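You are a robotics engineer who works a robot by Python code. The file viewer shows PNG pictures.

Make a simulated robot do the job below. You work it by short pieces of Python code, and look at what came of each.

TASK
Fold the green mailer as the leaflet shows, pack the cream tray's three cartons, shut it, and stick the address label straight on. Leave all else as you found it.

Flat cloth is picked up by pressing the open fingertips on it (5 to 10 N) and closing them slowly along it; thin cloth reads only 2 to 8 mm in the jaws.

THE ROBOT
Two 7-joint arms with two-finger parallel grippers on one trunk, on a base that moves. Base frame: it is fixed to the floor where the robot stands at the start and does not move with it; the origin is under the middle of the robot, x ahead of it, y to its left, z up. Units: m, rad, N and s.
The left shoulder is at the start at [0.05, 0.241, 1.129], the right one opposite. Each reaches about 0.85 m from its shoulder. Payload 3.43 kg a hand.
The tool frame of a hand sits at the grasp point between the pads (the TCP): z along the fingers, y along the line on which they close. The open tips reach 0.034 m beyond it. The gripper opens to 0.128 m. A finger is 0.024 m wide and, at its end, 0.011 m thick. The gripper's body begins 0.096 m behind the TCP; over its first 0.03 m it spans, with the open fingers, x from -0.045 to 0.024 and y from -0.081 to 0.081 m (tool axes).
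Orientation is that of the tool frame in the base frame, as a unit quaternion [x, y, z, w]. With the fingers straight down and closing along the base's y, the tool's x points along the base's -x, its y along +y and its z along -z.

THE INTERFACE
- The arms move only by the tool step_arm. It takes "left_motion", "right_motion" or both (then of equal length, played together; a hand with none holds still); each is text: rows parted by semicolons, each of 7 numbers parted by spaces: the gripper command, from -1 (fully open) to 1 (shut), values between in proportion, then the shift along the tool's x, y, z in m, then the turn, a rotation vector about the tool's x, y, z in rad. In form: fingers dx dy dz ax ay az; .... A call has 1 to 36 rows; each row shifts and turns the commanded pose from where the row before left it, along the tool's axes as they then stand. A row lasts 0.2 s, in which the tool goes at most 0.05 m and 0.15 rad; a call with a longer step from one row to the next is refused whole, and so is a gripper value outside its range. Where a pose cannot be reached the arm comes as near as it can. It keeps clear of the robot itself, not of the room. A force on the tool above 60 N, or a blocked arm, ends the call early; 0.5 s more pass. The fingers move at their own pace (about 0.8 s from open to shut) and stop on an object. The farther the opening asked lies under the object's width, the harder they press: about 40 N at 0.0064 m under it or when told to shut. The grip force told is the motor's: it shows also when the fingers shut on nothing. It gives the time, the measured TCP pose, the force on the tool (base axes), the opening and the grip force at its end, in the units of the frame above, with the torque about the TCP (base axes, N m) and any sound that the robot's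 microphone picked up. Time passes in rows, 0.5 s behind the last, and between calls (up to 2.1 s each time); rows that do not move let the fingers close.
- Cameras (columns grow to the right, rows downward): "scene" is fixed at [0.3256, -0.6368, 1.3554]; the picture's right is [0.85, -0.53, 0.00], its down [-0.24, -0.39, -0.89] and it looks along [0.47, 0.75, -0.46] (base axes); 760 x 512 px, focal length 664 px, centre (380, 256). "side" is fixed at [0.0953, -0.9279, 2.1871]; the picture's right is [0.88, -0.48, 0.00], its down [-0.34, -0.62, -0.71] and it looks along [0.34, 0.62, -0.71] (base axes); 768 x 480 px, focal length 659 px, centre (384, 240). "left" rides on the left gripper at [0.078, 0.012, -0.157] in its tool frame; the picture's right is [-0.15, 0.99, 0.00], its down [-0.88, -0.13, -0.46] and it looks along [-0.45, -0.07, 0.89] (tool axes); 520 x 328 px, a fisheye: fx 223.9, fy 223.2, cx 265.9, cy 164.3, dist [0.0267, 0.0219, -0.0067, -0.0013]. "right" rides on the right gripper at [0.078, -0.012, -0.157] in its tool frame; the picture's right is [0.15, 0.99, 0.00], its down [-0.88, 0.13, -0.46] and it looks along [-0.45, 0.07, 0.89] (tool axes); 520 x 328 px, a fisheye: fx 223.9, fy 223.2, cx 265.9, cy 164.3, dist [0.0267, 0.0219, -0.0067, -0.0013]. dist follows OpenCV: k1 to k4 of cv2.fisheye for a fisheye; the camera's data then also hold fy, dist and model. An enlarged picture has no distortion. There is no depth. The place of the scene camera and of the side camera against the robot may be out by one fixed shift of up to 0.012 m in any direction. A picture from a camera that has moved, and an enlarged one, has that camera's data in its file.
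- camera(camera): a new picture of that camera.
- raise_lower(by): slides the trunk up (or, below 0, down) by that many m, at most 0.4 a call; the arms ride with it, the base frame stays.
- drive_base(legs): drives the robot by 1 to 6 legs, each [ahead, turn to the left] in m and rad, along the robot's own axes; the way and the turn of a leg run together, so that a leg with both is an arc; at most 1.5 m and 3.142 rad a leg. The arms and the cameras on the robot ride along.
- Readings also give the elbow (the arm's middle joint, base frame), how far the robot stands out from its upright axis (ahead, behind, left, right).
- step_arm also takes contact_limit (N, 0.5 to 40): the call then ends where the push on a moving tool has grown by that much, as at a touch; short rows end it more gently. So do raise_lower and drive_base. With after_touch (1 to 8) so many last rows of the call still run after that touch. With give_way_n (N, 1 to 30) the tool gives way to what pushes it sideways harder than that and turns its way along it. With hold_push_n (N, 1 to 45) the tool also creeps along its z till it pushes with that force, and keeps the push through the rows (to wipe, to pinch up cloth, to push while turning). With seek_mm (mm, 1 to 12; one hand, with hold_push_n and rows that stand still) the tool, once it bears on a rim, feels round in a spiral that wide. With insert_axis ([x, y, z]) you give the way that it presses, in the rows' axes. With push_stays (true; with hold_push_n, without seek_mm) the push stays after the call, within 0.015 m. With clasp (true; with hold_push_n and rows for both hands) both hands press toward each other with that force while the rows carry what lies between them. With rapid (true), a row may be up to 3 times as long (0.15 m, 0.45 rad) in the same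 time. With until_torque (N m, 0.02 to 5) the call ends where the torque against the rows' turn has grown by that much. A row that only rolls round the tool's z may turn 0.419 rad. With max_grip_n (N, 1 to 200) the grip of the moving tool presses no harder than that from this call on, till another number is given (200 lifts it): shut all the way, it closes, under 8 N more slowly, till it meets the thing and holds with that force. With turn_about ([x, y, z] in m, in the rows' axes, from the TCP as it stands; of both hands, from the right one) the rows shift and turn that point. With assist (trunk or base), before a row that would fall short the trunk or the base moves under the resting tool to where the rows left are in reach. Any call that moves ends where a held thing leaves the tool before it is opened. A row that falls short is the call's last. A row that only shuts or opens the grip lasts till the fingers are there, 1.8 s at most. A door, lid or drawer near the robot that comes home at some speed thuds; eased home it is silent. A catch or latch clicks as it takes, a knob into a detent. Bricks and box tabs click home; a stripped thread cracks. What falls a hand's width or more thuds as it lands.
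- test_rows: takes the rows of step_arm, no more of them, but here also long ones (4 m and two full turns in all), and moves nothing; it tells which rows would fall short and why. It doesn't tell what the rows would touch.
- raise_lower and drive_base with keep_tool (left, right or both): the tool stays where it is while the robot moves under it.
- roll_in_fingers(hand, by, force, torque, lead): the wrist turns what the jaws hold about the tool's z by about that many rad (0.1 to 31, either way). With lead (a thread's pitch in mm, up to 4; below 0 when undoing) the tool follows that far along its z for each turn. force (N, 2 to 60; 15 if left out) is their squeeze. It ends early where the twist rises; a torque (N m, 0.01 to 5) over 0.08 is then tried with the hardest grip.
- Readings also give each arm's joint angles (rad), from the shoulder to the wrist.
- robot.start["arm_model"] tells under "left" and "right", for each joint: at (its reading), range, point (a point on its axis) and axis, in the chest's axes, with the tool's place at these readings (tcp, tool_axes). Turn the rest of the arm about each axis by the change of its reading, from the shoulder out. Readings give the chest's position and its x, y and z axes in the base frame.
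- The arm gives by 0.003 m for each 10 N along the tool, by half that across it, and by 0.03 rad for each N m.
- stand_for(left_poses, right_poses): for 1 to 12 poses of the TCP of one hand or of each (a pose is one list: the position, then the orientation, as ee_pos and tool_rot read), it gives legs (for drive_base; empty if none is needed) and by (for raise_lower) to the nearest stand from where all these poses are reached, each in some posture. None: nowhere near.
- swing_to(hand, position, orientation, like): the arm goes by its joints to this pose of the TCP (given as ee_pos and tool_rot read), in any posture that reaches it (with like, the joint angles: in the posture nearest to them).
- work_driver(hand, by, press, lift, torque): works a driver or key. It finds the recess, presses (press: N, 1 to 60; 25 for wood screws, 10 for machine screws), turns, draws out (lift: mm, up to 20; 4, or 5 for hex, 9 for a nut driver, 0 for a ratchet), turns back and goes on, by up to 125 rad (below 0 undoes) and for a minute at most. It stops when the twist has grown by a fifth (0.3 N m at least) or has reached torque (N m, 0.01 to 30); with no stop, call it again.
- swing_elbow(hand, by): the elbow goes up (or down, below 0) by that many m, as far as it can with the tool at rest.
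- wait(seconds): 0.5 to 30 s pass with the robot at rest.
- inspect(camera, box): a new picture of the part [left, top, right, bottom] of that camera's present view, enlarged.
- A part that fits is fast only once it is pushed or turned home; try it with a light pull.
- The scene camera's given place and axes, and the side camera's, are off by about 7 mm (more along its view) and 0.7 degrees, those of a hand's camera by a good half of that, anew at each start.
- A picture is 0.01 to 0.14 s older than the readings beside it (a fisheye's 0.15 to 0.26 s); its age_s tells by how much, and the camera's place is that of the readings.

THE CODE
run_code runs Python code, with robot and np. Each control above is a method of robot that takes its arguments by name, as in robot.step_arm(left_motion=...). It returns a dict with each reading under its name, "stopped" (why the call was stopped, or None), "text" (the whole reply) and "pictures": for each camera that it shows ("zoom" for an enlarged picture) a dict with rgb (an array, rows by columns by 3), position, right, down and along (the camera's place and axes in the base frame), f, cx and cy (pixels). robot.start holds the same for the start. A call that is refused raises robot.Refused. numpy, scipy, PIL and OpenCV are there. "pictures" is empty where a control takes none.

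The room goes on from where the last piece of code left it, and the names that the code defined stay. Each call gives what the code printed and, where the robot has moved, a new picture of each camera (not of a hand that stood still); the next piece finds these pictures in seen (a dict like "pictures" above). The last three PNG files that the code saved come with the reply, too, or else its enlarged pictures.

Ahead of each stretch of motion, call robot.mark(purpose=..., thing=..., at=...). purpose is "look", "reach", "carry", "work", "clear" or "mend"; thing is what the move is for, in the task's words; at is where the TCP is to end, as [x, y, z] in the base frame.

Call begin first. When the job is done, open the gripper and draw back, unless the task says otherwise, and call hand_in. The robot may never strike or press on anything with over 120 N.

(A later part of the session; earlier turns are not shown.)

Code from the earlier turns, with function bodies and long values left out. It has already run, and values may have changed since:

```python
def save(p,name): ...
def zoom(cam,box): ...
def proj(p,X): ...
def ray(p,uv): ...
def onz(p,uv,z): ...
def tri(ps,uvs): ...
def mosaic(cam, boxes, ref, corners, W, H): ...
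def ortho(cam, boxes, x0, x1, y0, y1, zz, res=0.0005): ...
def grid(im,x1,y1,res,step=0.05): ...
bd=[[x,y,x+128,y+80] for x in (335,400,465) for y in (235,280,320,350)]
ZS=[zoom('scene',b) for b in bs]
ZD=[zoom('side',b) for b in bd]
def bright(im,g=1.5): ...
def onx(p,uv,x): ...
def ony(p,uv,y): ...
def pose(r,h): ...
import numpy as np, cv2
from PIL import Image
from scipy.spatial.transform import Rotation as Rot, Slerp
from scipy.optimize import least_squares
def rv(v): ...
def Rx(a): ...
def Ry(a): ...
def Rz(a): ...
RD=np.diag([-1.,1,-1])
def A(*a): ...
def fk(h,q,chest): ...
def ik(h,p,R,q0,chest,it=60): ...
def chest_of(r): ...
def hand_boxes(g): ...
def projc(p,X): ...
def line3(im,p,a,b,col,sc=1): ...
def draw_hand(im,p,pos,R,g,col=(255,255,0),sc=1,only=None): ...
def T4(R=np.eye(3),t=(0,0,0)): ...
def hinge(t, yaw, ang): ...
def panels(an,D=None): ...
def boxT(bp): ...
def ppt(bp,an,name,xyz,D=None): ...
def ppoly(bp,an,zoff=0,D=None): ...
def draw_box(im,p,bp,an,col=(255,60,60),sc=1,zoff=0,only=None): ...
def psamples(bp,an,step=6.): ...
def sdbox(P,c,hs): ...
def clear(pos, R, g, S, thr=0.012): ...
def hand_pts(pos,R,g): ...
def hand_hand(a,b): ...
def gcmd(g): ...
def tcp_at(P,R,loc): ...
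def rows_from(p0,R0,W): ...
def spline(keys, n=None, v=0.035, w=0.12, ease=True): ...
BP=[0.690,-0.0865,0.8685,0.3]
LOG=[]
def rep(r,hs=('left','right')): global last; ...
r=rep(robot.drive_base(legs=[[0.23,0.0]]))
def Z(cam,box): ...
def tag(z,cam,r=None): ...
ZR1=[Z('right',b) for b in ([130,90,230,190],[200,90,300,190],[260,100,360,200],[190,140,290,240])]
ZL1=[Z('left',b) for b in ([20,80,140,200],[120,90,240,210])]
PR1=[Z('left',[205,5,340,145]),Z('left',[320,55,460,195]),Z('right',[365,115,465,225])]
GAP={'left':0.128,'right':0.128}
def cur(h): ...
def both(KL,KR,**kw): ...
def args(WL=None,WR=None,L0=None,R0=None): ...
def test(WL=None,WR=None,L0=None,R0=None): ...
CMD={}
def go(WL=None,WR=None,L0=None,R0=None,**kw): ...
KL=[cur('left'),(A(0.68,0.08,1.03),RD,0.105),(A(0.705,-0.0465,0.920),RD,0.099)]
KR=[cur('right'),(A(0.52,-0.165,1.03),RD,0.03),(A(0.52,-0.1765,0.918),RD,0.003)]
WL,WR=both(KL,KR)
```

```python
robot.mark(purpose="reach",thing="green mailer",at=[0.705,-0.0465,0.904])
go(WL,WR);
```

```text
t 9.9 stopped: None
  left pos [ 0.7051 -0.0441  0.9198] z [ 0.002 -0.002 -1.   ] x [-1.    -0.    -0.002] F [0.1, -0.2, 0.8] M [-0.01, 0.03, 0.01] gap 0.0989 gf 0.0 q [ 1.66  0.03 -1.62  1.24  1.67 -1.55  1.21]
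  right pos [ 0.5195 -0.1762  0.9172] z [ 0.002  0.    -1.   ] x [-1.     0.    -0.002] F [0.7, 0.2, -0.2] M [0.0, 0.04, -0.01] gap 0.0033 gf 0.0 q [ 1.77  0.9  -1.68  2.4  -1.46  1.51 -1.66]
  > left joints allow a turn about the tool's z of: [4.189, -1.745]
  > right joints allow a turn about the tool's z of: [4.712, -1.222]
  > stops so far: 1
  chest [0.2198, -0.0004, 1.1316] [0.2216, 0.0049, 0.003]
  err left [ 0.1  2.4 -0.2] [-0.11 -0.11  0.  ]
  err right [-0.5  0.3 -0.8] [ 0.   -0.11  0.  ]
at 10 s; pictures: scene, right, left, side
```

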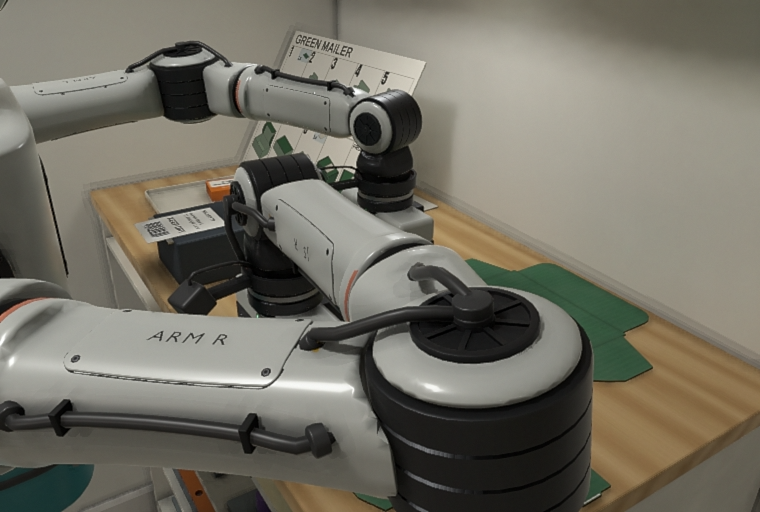

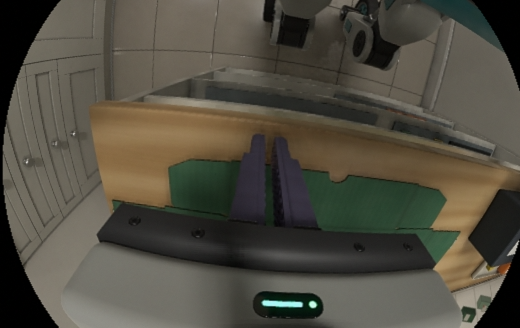

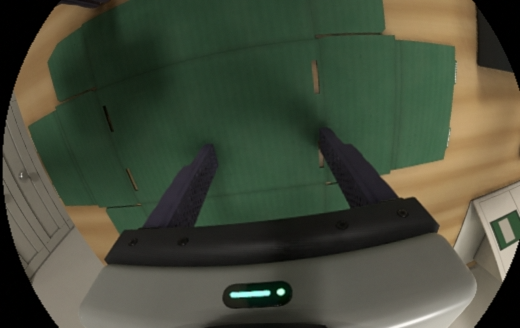

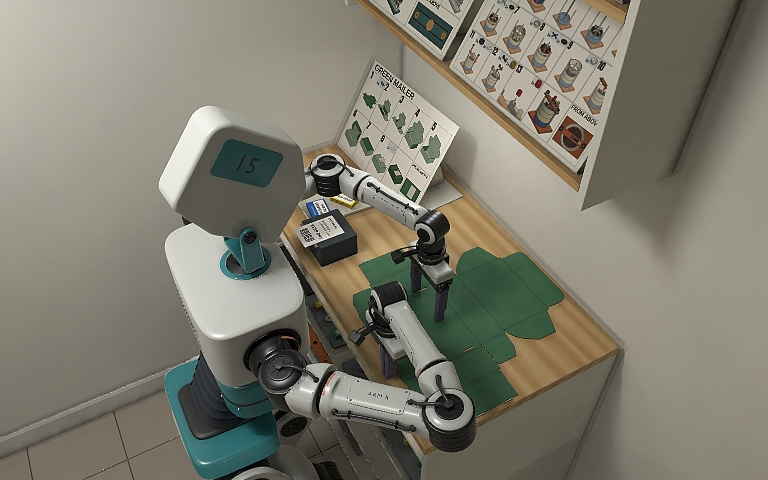

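```python
ZL2=[Z('left',b) for b in ([25,40,165,180],[80,120,200,240],[270,10,390,130],[350,20,480,150],[340,100,470,230])]
ZR2=[Z('right',b) for b in ([100,140,230,230],[200,120,340,230],[330,150,480,250])]
ZS=[tag(z,'scene') for z in ZS];ZD=[tag(z,'side') for z in ZD]
CAL={c:np.zeros(6) for c in('scene','side','left','right')}
def cal(z,C=None):
    c=(C or CAL)[z['cam']];o=dict(z)
    if 'tool' in z: R=z['tool'][1];dp=R@c[:3];dR=rv(R@c[3:])
    else: dp=c[:3];dR=rv(c[3:])
    o['position']=z['position']+dp
    for k in('right','down','along'): o[k]=dR@z[k]
    return o
G0=dict(uf=147.5,ev=180.5,iv=268.8,i0=70,i1=67,ou=74,s0=106.5,s1=111,su0=23.5,su1=53.5,dv=169,tv=99.2,ut=358,eb=76)
GK=list(G0)
def segs(g):
    S=[]
    for s in(1,-1):
        S+=[((-g['uf'],s*20),(-g['uf'],s*107),(-1,0)),((-126,s*g['ev']),(-85,s*g['ev']),(0,s)),((85,s*g['ev']),(124,s*g['ev']),(0,s)),
            ((-20,s*g['iv']),(20,s*g['iv']),(0,s)),((215,s*g['dv']),(255,s*g['dv']),(0,s)),((296,s*g['tv']),(328,s*g['tv']),(0,s)),((g['ut'],s*5),(g['ut'],s*68),(1,0))]
        for t in(1,-1):
            f=lambda v:g['i0']+(g['i1']-g['i0'])*(v-196.2)/72.6
            S+=[((t*f(201),s*201),(t*f(264),s*264),(t,0)),((t*58,s*g['iv']),(t*63,s*g['iv']),(0,s)),((t*g['ou'],s*130),(t*g['ou'],s*186),(t,0)),
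                ((t*27,s*g['s0']),(t*50,s*g['s0']),(0,s)),((t*27,s*g['s1']),(t*50,s*g['s1']),(0,-s)),
                ((t*g['su0'],s*108.2),(t*g['su0'],s*109.2),(t,0)),((t*g['su1'],s*108.2),(t*g['su1'],s*109.2),(-t,0))]
    return S
def segpts(g,bp):
    P=[];N=[]
    for a,b,n in segs(g):
        for t in np.linspace(0,1,5): P.append((a[0]+(b[0]-a[0])*t,a[1]+(b[1]-a[1])*t,1.5));N.append((*n,0))
    R=Rz(bp[3]);return np.array(P)@R.T/1000+np.array(bp[:3]),np.array(N,float)@R.T
from scipy.ndimage import map_coordinates
def find_edges(z,g,bp,rng):
    zc=cal(z);P,N=segpts(g,bp);im=z['rgb'].astype(float);gr=im[...,1]-im[...,0];H,W=gr.shape
    ts=np.arange(-rng-0.001,rng+0.001,0.0001);obs=[]
    for i in range(len(P)):
        if (P[i]-zc['position'])@zc['along']<0.02: continue
        uv=projc(zc,P[i]+ts[:,None]*N[i])
        if uv.min()<2 or uv[:,0].max()>W-3 or uv[:,1].max()>H-3: continue
        pr=map_coordinates(gr,[uv[:,1],uv[:,0]],order=1);bl=map_coordinates(im[...,2]-im[...,1],[uv[:,1],uv[:,0]],order=1)
        if bl.max()>3: continue
        ins=np.percentile(pr,90)
        if ins<18: continue
        k=np.where((pr[:-1]>=0.4*ins)&(pr[1:]<0.4*ins))[0]
        if len(k)==0: continue
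        k=k[np.argmin(np.abs(ts[k]))]
        if abs(ts[k])>rng or pr[k:k+15].min()>3: continue
        obs.append((i,uv[k]*0.5+uv[k+1]*0.5))
    return obs
def rays(p,uv):
    d=p['along']+np.outer((uv[:,0]-p['cx'])/p['f'],p['right'])+np.outer((uv[:,1]-p['cy'])/p['f'],p['down'])
    return d
CK=list(CAL);EXTRA=[]
def BA(ALL,g,bp,rng,zfix=None):
    OB=[find_edges(z,g,bp,rng) for z in ALL]
    wts=[]
    for z in ALL: wts.append({'scene':0.0012,'side':0.0015}.get(z['cam'],0.0007))
    def un(x):
        return {c:x[6*i:6*i+6] for i,c in enumerate(CK)},list(x[24:28]),dict(zip(GK,x[28:]))
    def f(x):
        C,b,gg=un(x);P,N=segpts(gg,b);r=[]
        for z,ob,w in zip(ALL,OB,wts):
            if not ob: continue
            zc=cal(z,C);I=[o[0] for o in ob];d=rays(zc,np.array([o[1] for o in ob]))
            X=zc['position']+d*((b[2]+0.0015-zc['position'][2])/d[:,2])[:,None]
            r.append(((X-P[I])*N[I]).sum(1)/w)
        for c in CK:
            sp,sr=(0.008,0.010) if c in('scene','side') else (0.003,0.006)
            r.append(C[c][:3]/sp*2);r.append(C[c][3:]/sr*2)
        for z,fn,uv,sig in EXTRA: r.append((projc(cal(z,C),fn)[0]-uv)/sig)
        r.append([(gg[k]-G0[k])/3 for k in GK])
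        if zfix: r.append([(b[2]-zfix)/0.0002])
        return np.concatenate(r)
    x0=np.r_[np.concatenate([CAL[c] for c in CK]),bp,[g[k] for k in GK]]
    s=least_squares(f,x0,loss='soft_l1',x_scale=np.r_[[0.001]*24,0.001,0.001,0.001,0.1,[1]*len(GK)],max_nfev=25)
    C,b,gg=un(s.x);CAL.update(C)
    print('n',[len(o) for o in OB],'med res',np.median(np.abs(s.fun)).round(2))
    return gg,b
ALL=ZS+ZD+ZR1+ZL1+ZL2+ZR2
g=dict(G0);bp=list(BP)
for rng in(0.007,0.004,0.002,0.0015):
    g,bp=BA(ALL,g,bp,rng)
print(np.round(bp,4),{k:round(v,1) for k,v in g.items()})
for c in CK: print(c,(CAL[c][:3]*1000).round(1),np.degrees(CAL[c][3:]).round(2))
def show(zs,name,an={},bp_=None,hands=True,zoff=0,only=None,gain=1.3,box=True):
    ims=[]
    for z in zs:
        im=np.ascontiguousarray(bright(z['rgb'],gain));zc=cal(z)
        if box: draw_box(im,zc,bp_ or BP,an,zoff=zoff,only=only)
        if hands:
            for h in('left','right'):
                p,R=pose(last,h);draw_hand(im,zc,p,R,last[h+'_finger_gap'],only='tip')
        ims.append(im)
    H=max(i.shape[0] for i in ims)
    Image.fromarray(np.hstack([np.pad(i,((0,H-i.shape[0]),(0,0),(0,0))) for i in ims])).save(name)
show([ZL2[1],ZL2[2],ZL2[4]],'a.png',bp_=bp,zoff=1.5)
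show(ZR2,'b.png',bp_=bp,zoff=1.5)
zz_=Z('side',[370,260,498,340]);show([zz_],'c.png',bp_=bp,zoff=1.5)
```

```text
n [64, 44, 8, 5, 40, 20, 25, 28, 14, 1, 23, 12, 15, 11, 14, 16, 85, 57, 37, 37, 44, 44, 68, 67, 24, 28, 36, 29, 10, 10, 14, 1, 18, 13, 10, 6, 4, 11, 6, 3, 2, 22] med res 0.08
n [64, 44, 8, 5, 41, 20, 31, 30, 14, 6, 32, 12, 17, 12, 15, 18, 85, 56, 38, 38, 44, 45, 70, 70, 24, 30, 37, 30, 60, 63, 47, 30, 63, 13, 29, 14, 5, 15, 9, 16, 1, 25] med res 0.07
n [54, 36, 8, 5, 38, 16, 27, 27, 14, 6, 29, 12, 17, 12, 15, 17, 75, 48, 35, 36, 40, 39, 63, 65, 25, 29, 36, 28, 63, 70, 65, 39, 73, 73, 34, 36, 25, 31, 15, 16, 2, 25] med res 0.08
n [56, 38, 8, 5, 41, 18, 32, 30, 14, 7, 30, 12, 17, 12, 15, 18, 81, 50, 36, 37, 44, 46, 66, 69, 25, 30, 37, 30, 64, 74, 66, 41, 76, 73, 34, 37, 26, 33, 16, 16, 2, 25] med res 0.07
[ 0.6849 -0.0983  0.8777  0.1885] {'uf': np.float64(144.4), 'ev': np.float64(177.5), 'iv': np.float64(264.4), 'i0': np.float64(68.5), 'i1': np.float64(65.4), 'ou': np.float64(73.0), 's0': np.float64(104.5), 's1': np.float64(109.4), 'su0': np.float64(23.0), 'su1': np.float64(52.7), 'dv': np.float64(166.0), 'tv': np.float64(97.5), 'ut': np.float64(351.1), 'eb': np.float64(76.0)}
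scene [  0.1   5.4 -11.8] [ 0.22 -0.54 -0.08]
side [  2.1   1.3 -13.7] [ 0.05 -0.04 -0.1 ]
left [-0.1  1.  -1.8] [-0.03  0.61  0.02]
right [ 0.5 -4.1  0. ] [-0.25  0.21 -0.25]
at 10 s; pictures: a.png, b.png, c.png
```

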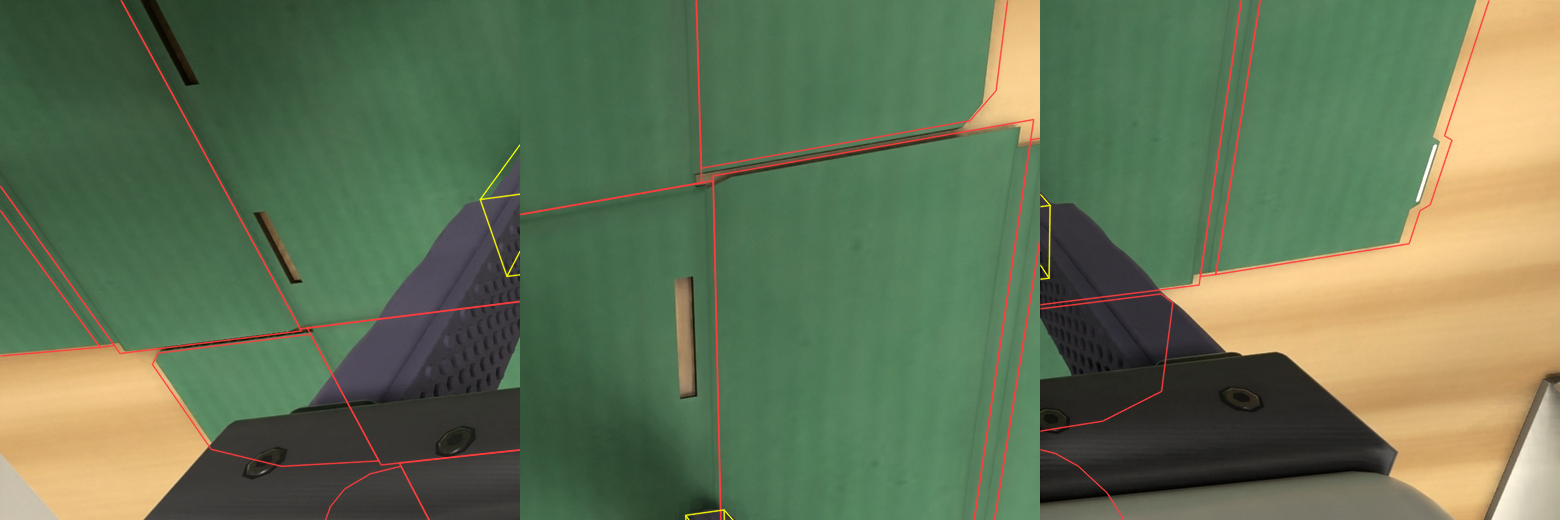

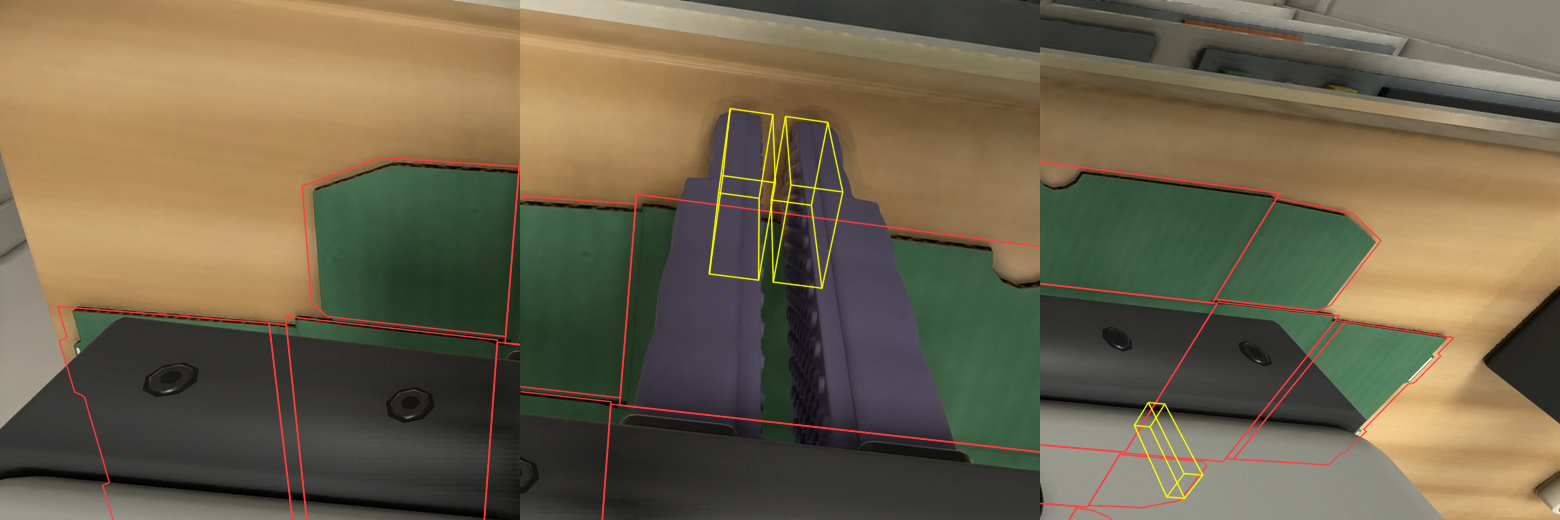

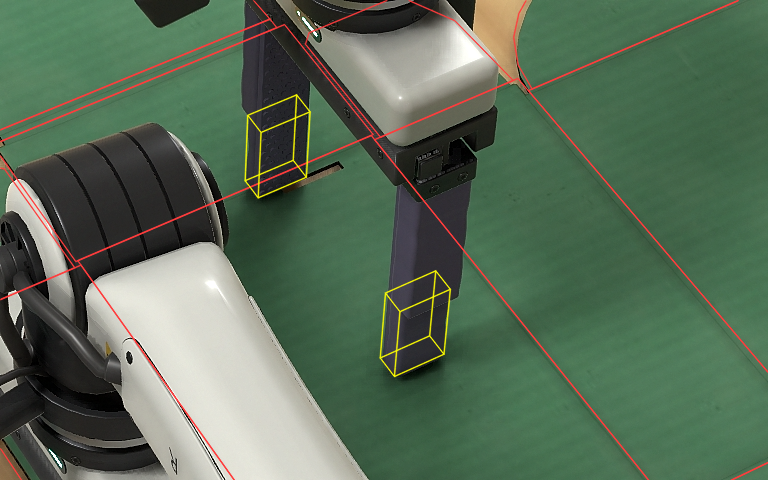

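```python
sc_=0.982
BP=list(bp)
WL=spline([cur('left'),(A(0.700,-0.058,0.9160),RD,0.099)],n=3)
WR=spline([cur('right'),(A(0.524,-0.186,0.9135),RD,0.003)],n=3)
go(WL,WR)
robot.mark(purpose="work",thing="green mailer: hold the base down",at=[0.700,-0.058,0.913])
z0='%.4f 0 0 0 0 0 0'%gcmd(0.099)
r=rep(robot.step_arm(left_motion='; '.join([z0]*4),hold_push_n=20,push_stays=True))
```

```text
t 11.0 stopped: None
  left pos [ 0.6993 -0.0582  0.9166] z [ 0.002  0.    -1.   ] x [-1.     0.    -0.002] F [-0.8, 0.4, 1.8] M [0.06, 0.04, 0.01] gap 0.0989 gf 0.1 q [ 1.66 -0.01 -1.62  1.22  1.67 -1.55  1.23]
  right pos [ 0.525  -0.1858  0.9137] z [ 0.002  0.    -1.   ] x [-1.     0.    -0.002] F [0.1, 0.4, -0.1] M [0.02, -0.01, 0.01] gap 0.0033 gf 0.0 q [ 1.76  0.94 -1.69  2.39 -1.48  1.51 -1.7 ]
  > left joints allow a turn about the tool's z of: [4.189, -1.745]
  > right joints allow a turn about the tool's z of: [4.712, -1.222]
  > stops so far: 1
  chest [0.2195, -0.0002, 1.1316] [0.2216, 0.0049, 0.003]
  err left [-0.7 -0.2  0.6] [ 0.   -0.11  0.  ]
  err right [1.  0.2 0.2] [ 0.   -0.11  0.  ]
t 11.9 stopped: None
  left pos [ 0.6993 -0.0582  0.9164] z [ 0.  0. -1.] x [-1.  0.  0.] F [-1.4, 3.0, 19.7] M [-0.01, 0.08, -0.01] gap 0.0989 gf 0.7 q [ 1.65 -0.02 -1.62  1.2   1.67 -1.55  1.22]
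  right pos [ 0.5222 -0.1872  0.9148] z [-0.002  0.004 -1.   ] x [-1.     0.002  0.002] F [-0.4, -0.3, 0.7] M [-0.04, 0.02, -0.01] gap 0.0033 gf 0.0 q [ 1.75  0.95 -1.69  2.39 -1.47  1.51 -1.71]
  > left joints allow a turn about the tool's z of: [4.189, -1.745]
  > stops so far: 1
  chest [0.218, 0.0008, 1.1324] [0.2216, 0.0049, 0.003]
at 12 s; pictures: scene, right, left, side
```

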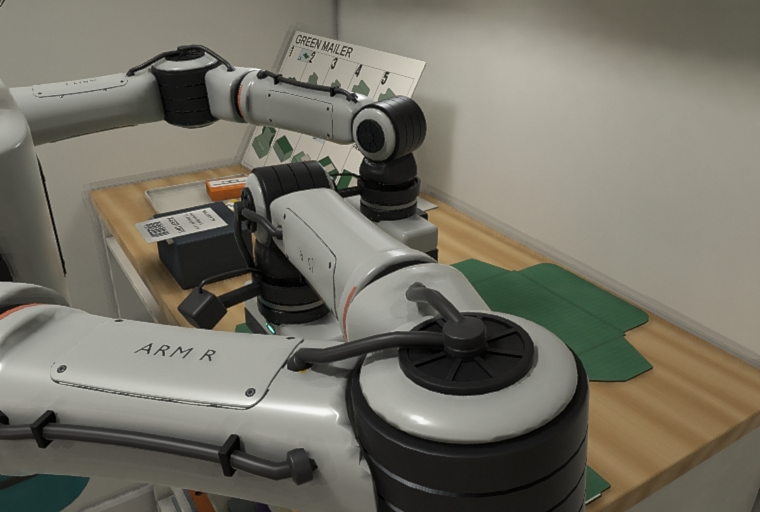

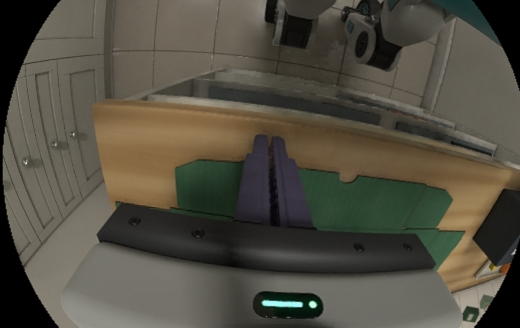

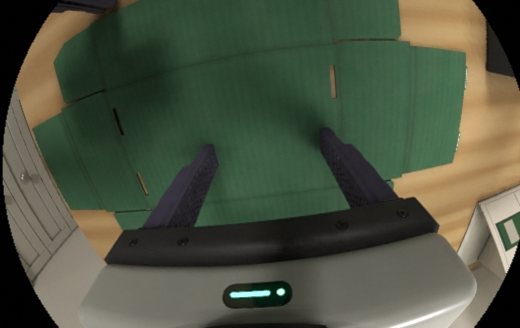

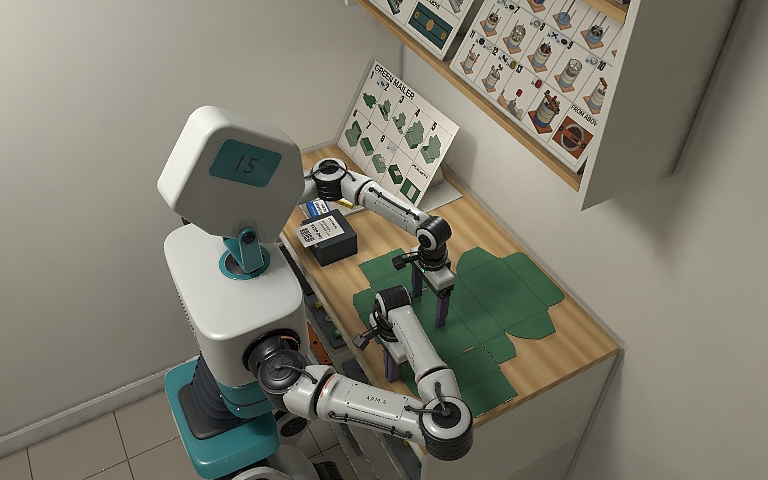

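```python
robot.mark(purpose="reach",thing="green mailer: front wall's edge",at=[0.5285,-0.187,0.9137])
p,R,g_=cur('right')
WR=[(p+A(0.0005*k,0,-0.0008*k),RD,0.003) for k in range(1,5)]
go(WR=WR,contact_limit=2);
```

```text
t 13.0 stopped: stopped in row 3 (right hand): the force on the tool changed by as much as was asked; the commanded pose now lies on the row's line, as far along as the tool got
  left pos [ 0.6993 -0.0582  0.9164] z [ 0.  0. -1.] x [-1.  0.  0.] F [-2.0, 3.9, 19.2] M [-0.03, 0.08, -0.01] gap 0.0989 gf 0.1 q [ 1.65 -0.02 -1.62  1.2   1.67 -1.55  1.22]
  right pos [ 0.5242 -0.186   0.9135] z [ 0.    -0.002 -1.   ] x [-1.    -0.002  0.   ] F [0.2, -0.1, 0.7] M [0.05, 0.01, -0.02] gap 0.0033 gf 0.4 q [ 1.75  0.94 -1.69  2.38 -1.48  1.51 -1.71]
  > right joints allow a turn about the tool's z of: [4.712, -1.222]
  > stops so far: 1
  > stopped in row 3 (right hand): the force on the tool changed by as much as was asked; the commanded pose now lies on the row's line, as far along as the tool got
  chest [0.2179, 0.0009, 1.1322] [0.2216, 0.0049, 0.003]
  err right [0.  1.2 1.9] [-0.11  0.    0.11]
at 13 s; pictures: scene, side
```

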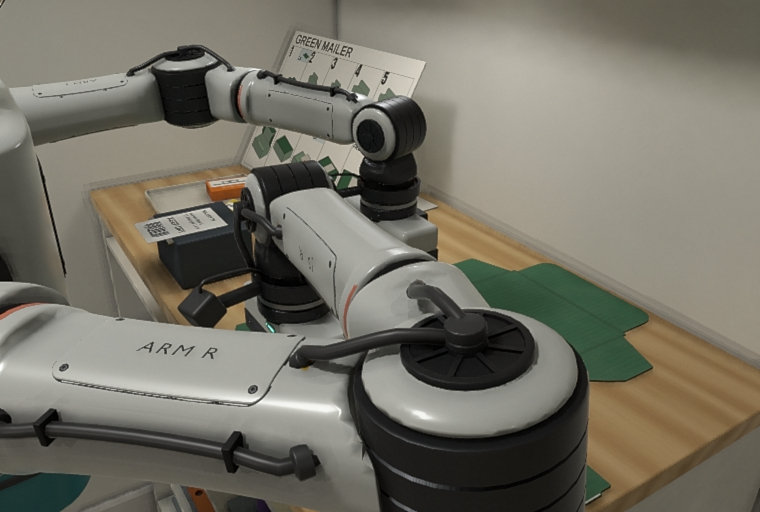

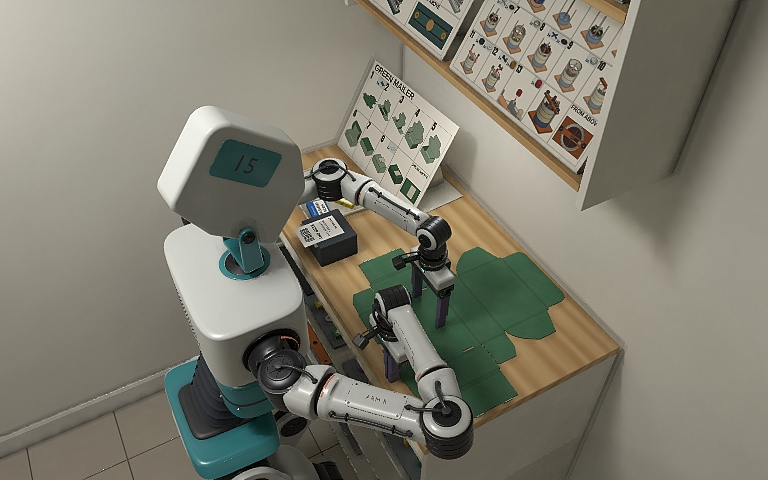

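```python
p,R,g_=cur('right')
WR=[(p+A(0.001*k,0,0),R,0.003) for k in range(1,9)]
go(WR=WR,contact_limit=5);
save(Z('right',[215,110,325,200]),'a.png')
```

```text
t 15.2 stopped: stopped in row 8 (right hand): the force on the tool changed by as much as was asked; the commanded pose now lies on the row's line, as far along as the tool got
  left pos [ 0.6993 -0.0582  0.9164] z [ 0.002  0.    -1.   ] x [-1.     0.    -0.002] F [-2.0, 3.3, 21.1] M [0.02, 0.03, 0.0] gap 0.0989 gf 0.1 q [ 1.65 -0.02 -1.62  1.2   1.67 -1.55  1.22]
  right pos [ 0.5288 -0.186   0.9139] z [ 0.    -0.002 -1.   ] x [-1.    -0.002  0.   ] F [0.2, -0.5, 0.6] M [0.04, -0.01, 0.02] gap 0.0033 gf 0.3 q [ 1.75  0.93 -1.69  2.37 -1.48  1.52 -1.72]
  > right joints allow a turn about the tool's z of: [4.712, -1.222]
  > stops so far: 1
  > stopped in row 8 (right hand): the force on the tool changed by as much as was asked; the commanded pose now lies on the row's line, as far along as the tool got
  chest [0.2179, 0.0008, 1.1322] [0.2217, 0.0049, 0.003]
  err right [-3.4  0.   0.4] [0. 0. 0.]
at 15 s; pictures: scene, right, side, a.png
```

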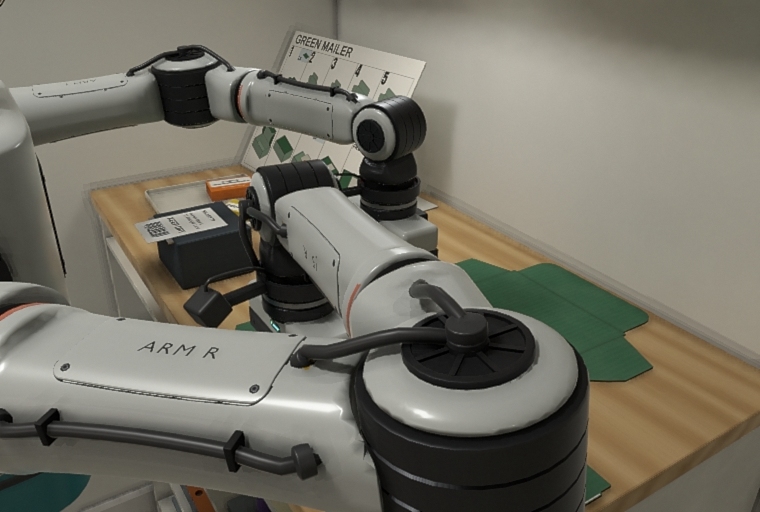

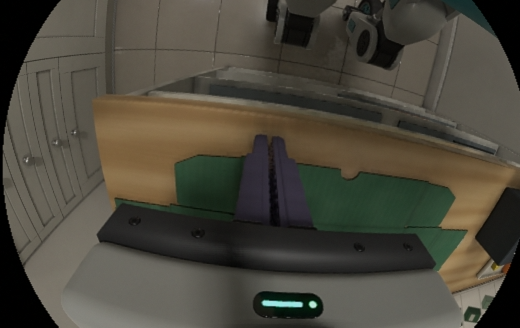

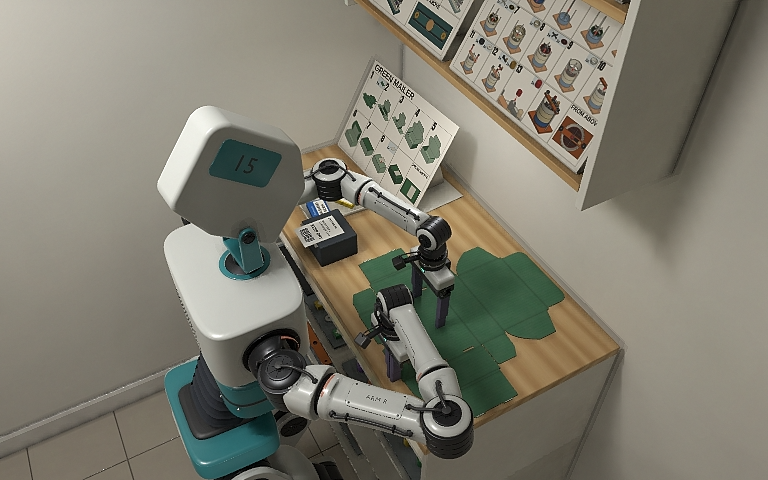

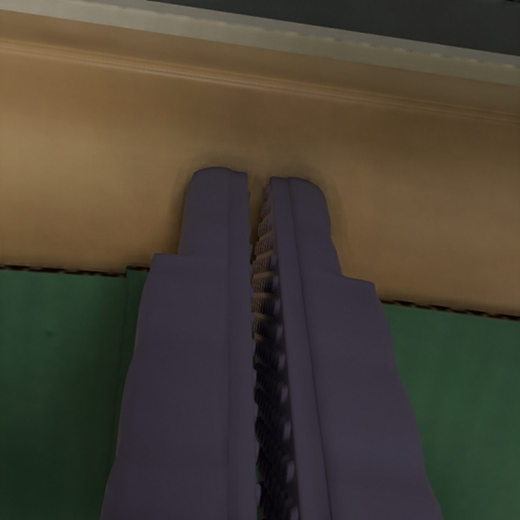

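```python
robot.mark(purpose="work",thing="green mailer: raise the front wall",at=[0.5385,-0.186,0.945])
p,R,g_=cur('right')
HX,HZ=0.5288+0.0727,0.9151
def arcF(th,pre=0.0025,off=-0.0014):
    t=np.radians(th);r=0.0727-pre
    return A(HX-r*np.cos(t)+off*np.sin(t),-0.186,HZ+r*np.sin(t)+off*np.cos(t))
WR=[(arcF(0,0.0012),R,0.003),(arcF(0),R,0.003),(arcF(0),R,0.003)]+[(arcF(t),R,0.003) for t in(1,3,6,10,15,20,24,26)]
go(WR=WR);
save(Z('left',[20,0,240,150]),'a.png')
```

```text
t 18.3 stopped: None
  left pos [ 0.6994 -0.0583  0.9164] z [ 0.004  0.    -1.   ] x [-1.    -0.002 -0.004] F [-2.2, 1.8, 19.6] M [0.02, 0.1, 0.0] gap 0.0988 gf 0.1 q [ 1.65 -0.02 -1.62  1.2   1.67 -1.55  1.22]
  right pos [ 0.5394 -0.1866  0.9448] z [ 0.    -0.004 -1.   ] x [-1.    -0.002  0.   ] F [0.1, -0.2, 0.5] M [-0.02, 0.02, 0.02] gap 0.0033 gf 0.1 q [ 1.8   0.92 -1.63  2.32 -1.38  1.57 -1.76]
  > right joints allow a turn about the tool's z of: [4.712, -1.222]
  > stops so far: 1
  chest [0.2179, 0.0008, 1.1322] [0.2216, 0.0049, 0.003]
  err right [ 1.6 -0.6  0.2] [-0.11 -0.   -0.  ]
at 18 s; pictures: scene, right, side, a.png
```

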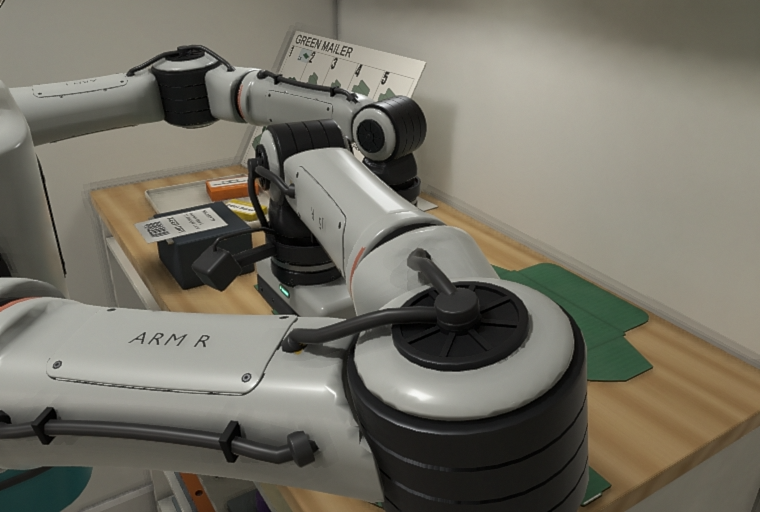

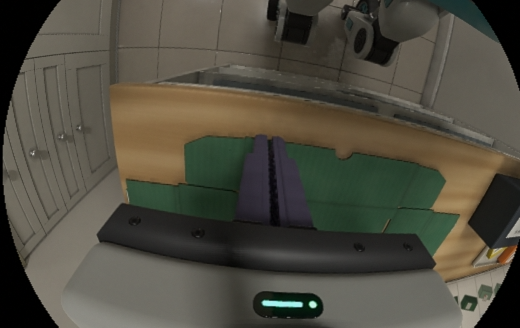

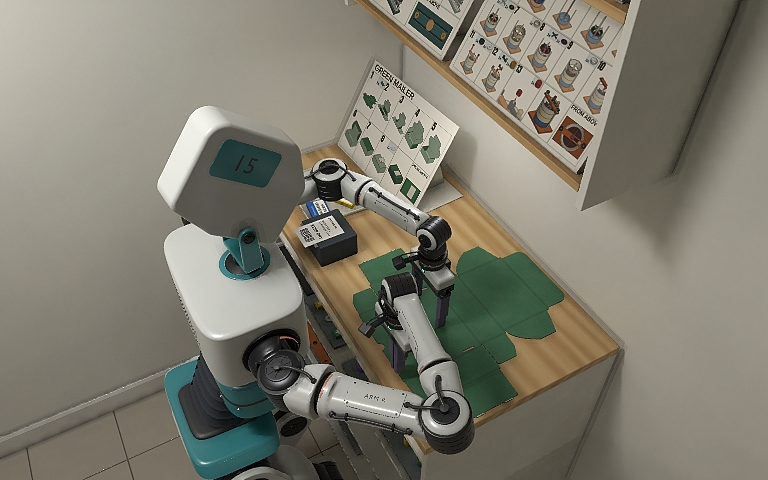

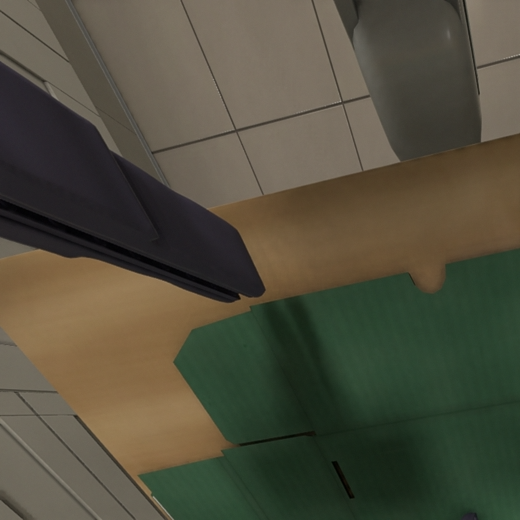

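```python
def fit_pose(ALL,g,bp,rng=0.002,fixz=True):
    OB=[find_edges(z,g,bp,rng) for z in ALL]
    def f(x):
        b=[x[0],x[1],bp[2],x[2]];P,N=segpts(g,b);r=[]
        for z,ob in zip(ALL,OB):
            if not ob: continue
            zc=cal(z);I=[o[0] for o in ob];d=rays(zc,np.array([o[1] for o in ob]))
            X=zc['position']+d*((b[2]+0.0015-zc['position'][2])/d[:,2])[:,None]
            r.append(((X-P[I])*N[I]).sum(1)/0.0005)
        return np.concatenate(r)
    s=least_squares(f,[bp[0],bp[1],bp[3]],loss='soft_l1',x_scale=[0.001,0.001,0.1])
    print([len(o) for o in OB],np.median(np.abs(s.fun)).round(2))
    return [s.x[0],s.x[1],bp[2],s.x[2]]
ZL3=[Z('left',b) for b in ([25,30,165,170],[80,120,200,240],[270,10,390,130],[350,20,480,150],[340,100,470,230])]
ZR3=[Z('right',b) for b in ([110,120,230,220],[200,110,340,230],[330,130,480,250])]
ZD3=[Z('side',b) for b in bd]
for zs in(ZL3,ZR3,ZD3): print(np.round(fit_pose(zs,g,bp),4))
print(np.round(bp,4))
save(Z('right',[170,115,250,195]),'a.png')
save(Z('left',[60,10,140,80]),'b.png')
save(Z('side',[340,300,468,410]),'c.png')
```

```text
[16, 28, 24, 32, 16] 0.28
[ 0.6844 -0.097   0.8777  0.2289]
[18, 7, 40] 0.42
[ 0.6861 -0.0971  0.8777  0.3034]
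[40, 20, 4, 3, 20, 33, 41, 31, 25, 31, 38, 24] 0.16
[ 0.6852 -0.0984  0.8777  0.2704]
[ 0.6849 -0.0983  0.8777  0.1885]
at 18 s; pictures: a.png, b.png, c.png
```

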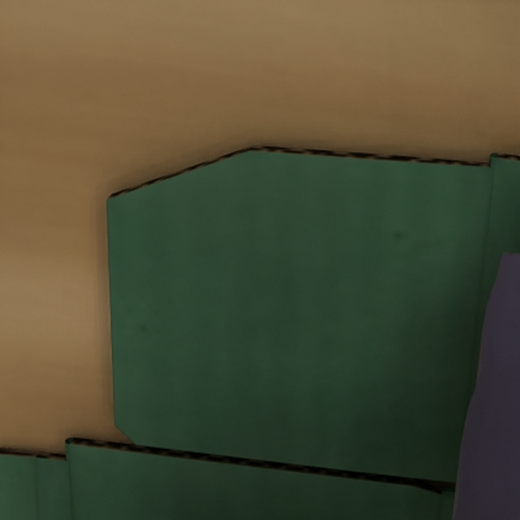

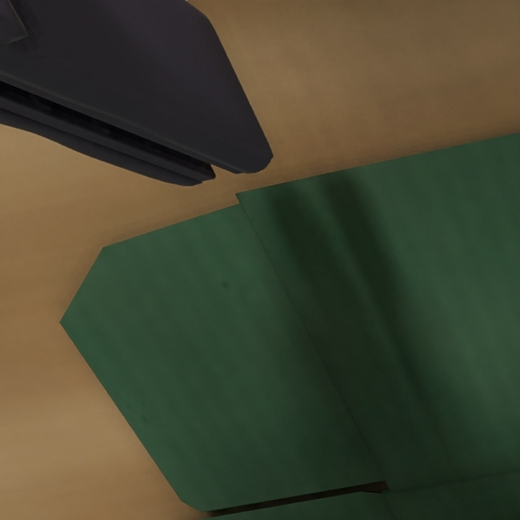

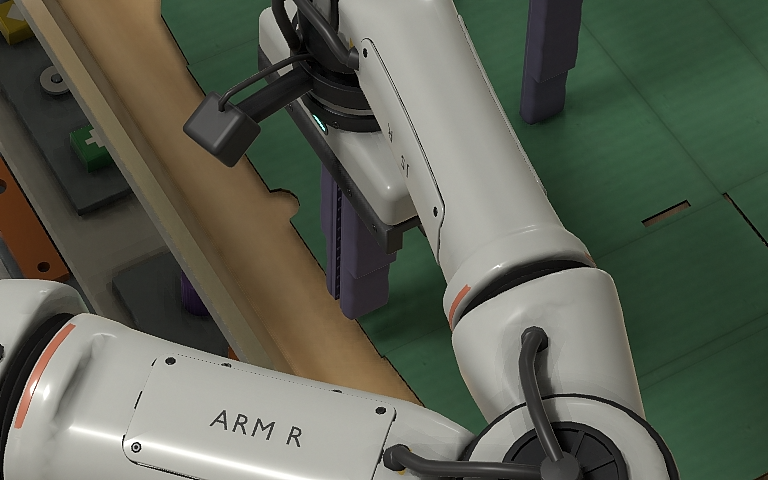

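```python
robot.mark(purpose="mend",thing="green mailer: front wall's edge again",at=[0.5288,-0.186,0.9135])
p,R,g_=cur('right')
WR=spline([cur('right'),(A(0.5285,-0.186,0.928),R,0.003),(A(0.5268,-0.186,0.9130),R,0.003)],n=5)
go(WR=WR)
def zr_(g,n): return '; '.join(['%.4f 0 0 0 0 0 0'%gcmd(g)]*n)
try:
    r=rep(robot.step_arm(right_motion=zr_(0.003,4),hold_push_n=8,insert_axis=[-1,0,0],push_stays=True))
except robot.Refused as e: print('REF',e)
```

```text
t 19.6 stopped: None
  left pos [ 0.6994 -0.0583  0.9164] z [ 0.004  0.    -1.   ] x [-1.    -0.002 -0.004] F [-1.6, 1.7, 20.1] M [0.06, 0.08, 0.0] gap 0.0988 gf 0.1 q [ 1.65 -0.02 -1.62  1.2   1.66 -1.55  1.22]
  right pos [ 0.5259 -0.1855  0.9141] z [ 0.    -0.004 -1.   ] x [-1.    -0.002  0.   ] F [-1.4, -0.6, 3.5] M [0.09, 0.02, 0.06] gap 0.0033 gf 0.1 q [ 1.74  0.94 -1.67  2.37 -1.48  1.52 -1.71]
  > right joints allow a turn about the tool's z of: [4.712, -1.222]
  > stops so far: 1
  chest [0.2179, 0.0008, 1.1323] [0.2216, 0.0049, 0.003]
  err right [-0.9  0.5  1.1] [ 0.  0. -0.]
t 20.8 stopped: None
  left pos [ 0.6994 -0.0583  0.9164] z [ 0.006  0.    -1.   ] x [-1.    -0.002 -0.006] F [0.0, 2.4, 19.6] M [-0.03, 0.04, -0.01] gap 0.0988 gf 0.0 q [ 1.65 -0.02 -1.62  1.2   1.66 -1.55  1.22]
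  right pos [ 0.528  -0.1858  0.9154] z [-0.008 -0.002 -1.   ] x [-1.     0.     0.008] F [-7.8, -2.5, 5.9] M [-0.01, 0.21, 0.04] gap 0.0033 gf 0.0 q [ 1.73  0.93 -1.67  2.35 -1.47  1.53 -1.73]
  > right joints allow a turn about the tool's z of: [4.712, -1.222]
  > stops so far: 1
  chest [0.2175, 0.0003, 1.1325] [0.2216, 0.0049, 0.003]
at 21 s; pictures: scene, right, side
```

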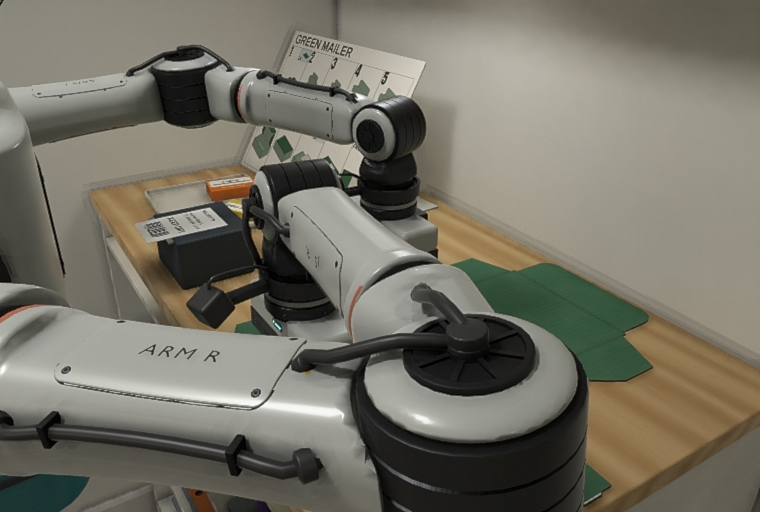

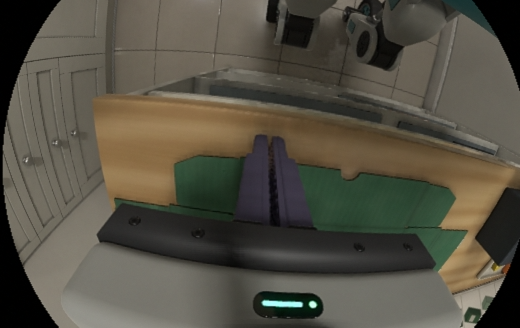

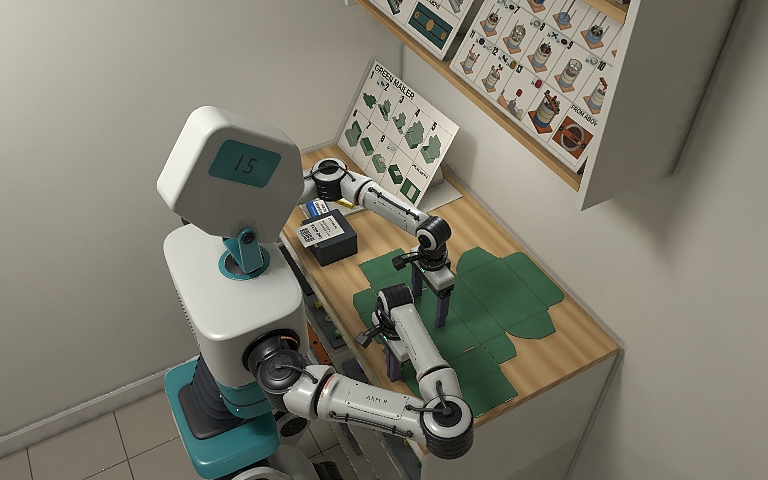

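```python
a=Z('left',[85,0,135,40]);b=Z('right',[240,120,300,175]);c=Z('side',[370,355,420,390])
show([a,b],'a.png',hands=False,box=False,gain=2.2);show([c],'b.png',hands=False,box=False,gain=2)
show([a,b],'c.png',bp_=bp,zoff=1.5,gain=2.2)
```

```text
at 21 s; pictures: a.png, b.png, c.png
```

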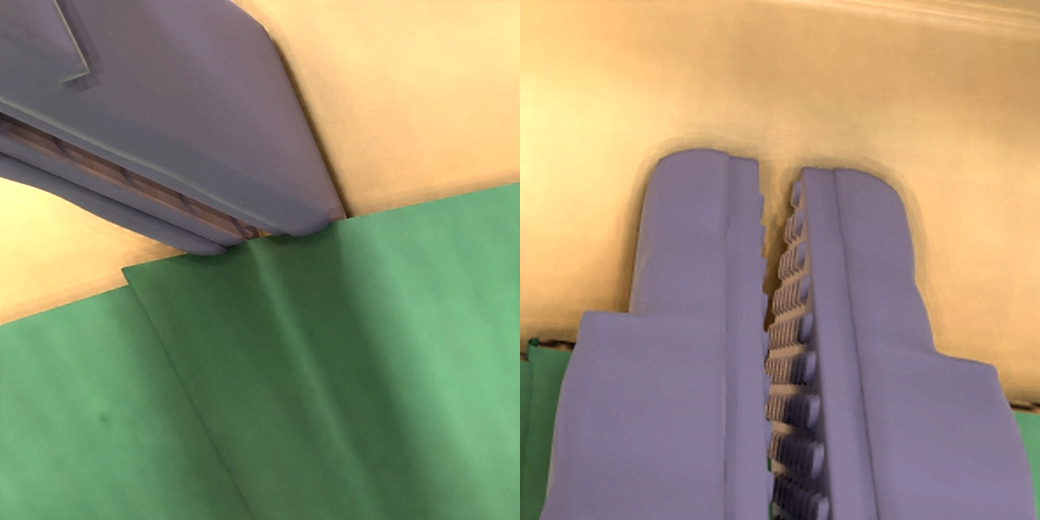

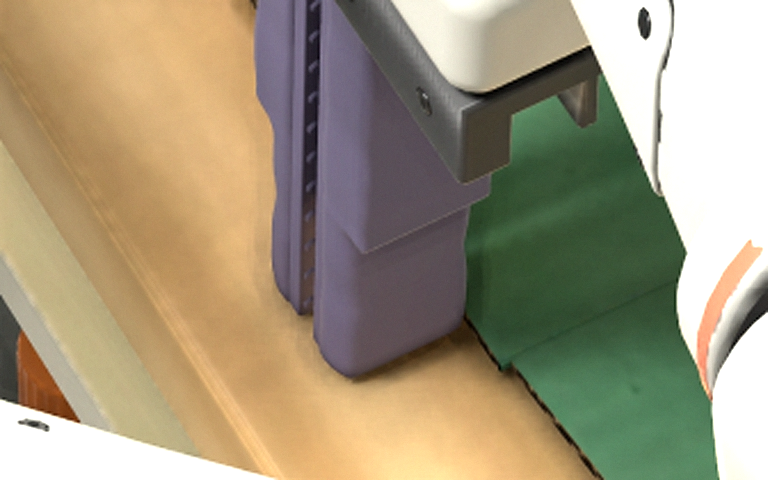

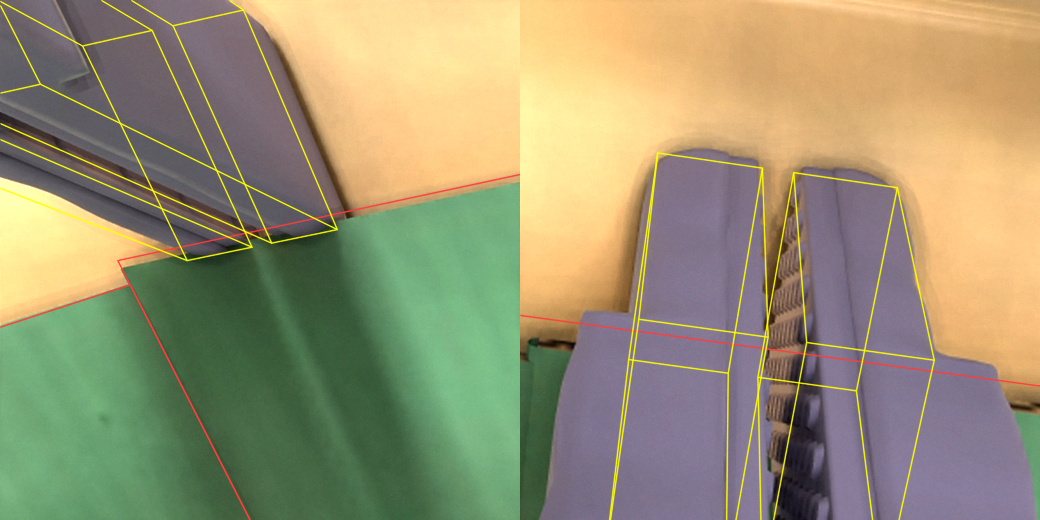

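```python
robot.mark(purpose="work",thing="green mailer: raise the front wall",at=[0.529,-0.186,0.921])
G3=gcmd(0.003)
rows='; '.join('%.4f 0 0 %.5f 0 0 0'%(G3,-d) for d in(0.001,0.0015,0.002,0.002,0.0015))
r=rep(robot.step_arm(right_motion=rows,hold_push_n=8,insert_axis=[-1,0,0],push_stays=True))
a=Z('left',[75,0,145,50]);c=Z('side',[360,345,430,390])
show([a,c],'a.png',hands=False,box=False,gain=2)
```

```text
t 22.3 stopped: None
  left pos [ 0.7004 -0.0584  0.9171] z [ 0.002  0.    -1.   ] x [-1.    -0.006 -0.002] F [0.6, 1.7, 20.4] M [-0.02, 0.03, 0.17] gap 0.0987 gf 0.1 q [ 1.65 -0.02 -1.62  1.2   1.66 -1.55  1.22]
  right pos [ 0.5291 -0.1861  0.9201] z [-0.01  -0.004 -1.   ] x [-1.    0.    0.01] F [-5.1, -0.9, -1.3] M [-0.04, 0.21, 0.01] gap 0.0029 gf 0.1 q [ 1.74  0.93 -1.66  2.35 -1.45  1.54 -1.73]
  > right joints allow a turn about the tool's z of: [4.712, -1.222]
  > stops so far: 1
  chest [0.218, 0.0001, 1.1325] [0.2216, 0.0049, 0.003]
at 22 s; pictures: scene, right, side, a.png
```

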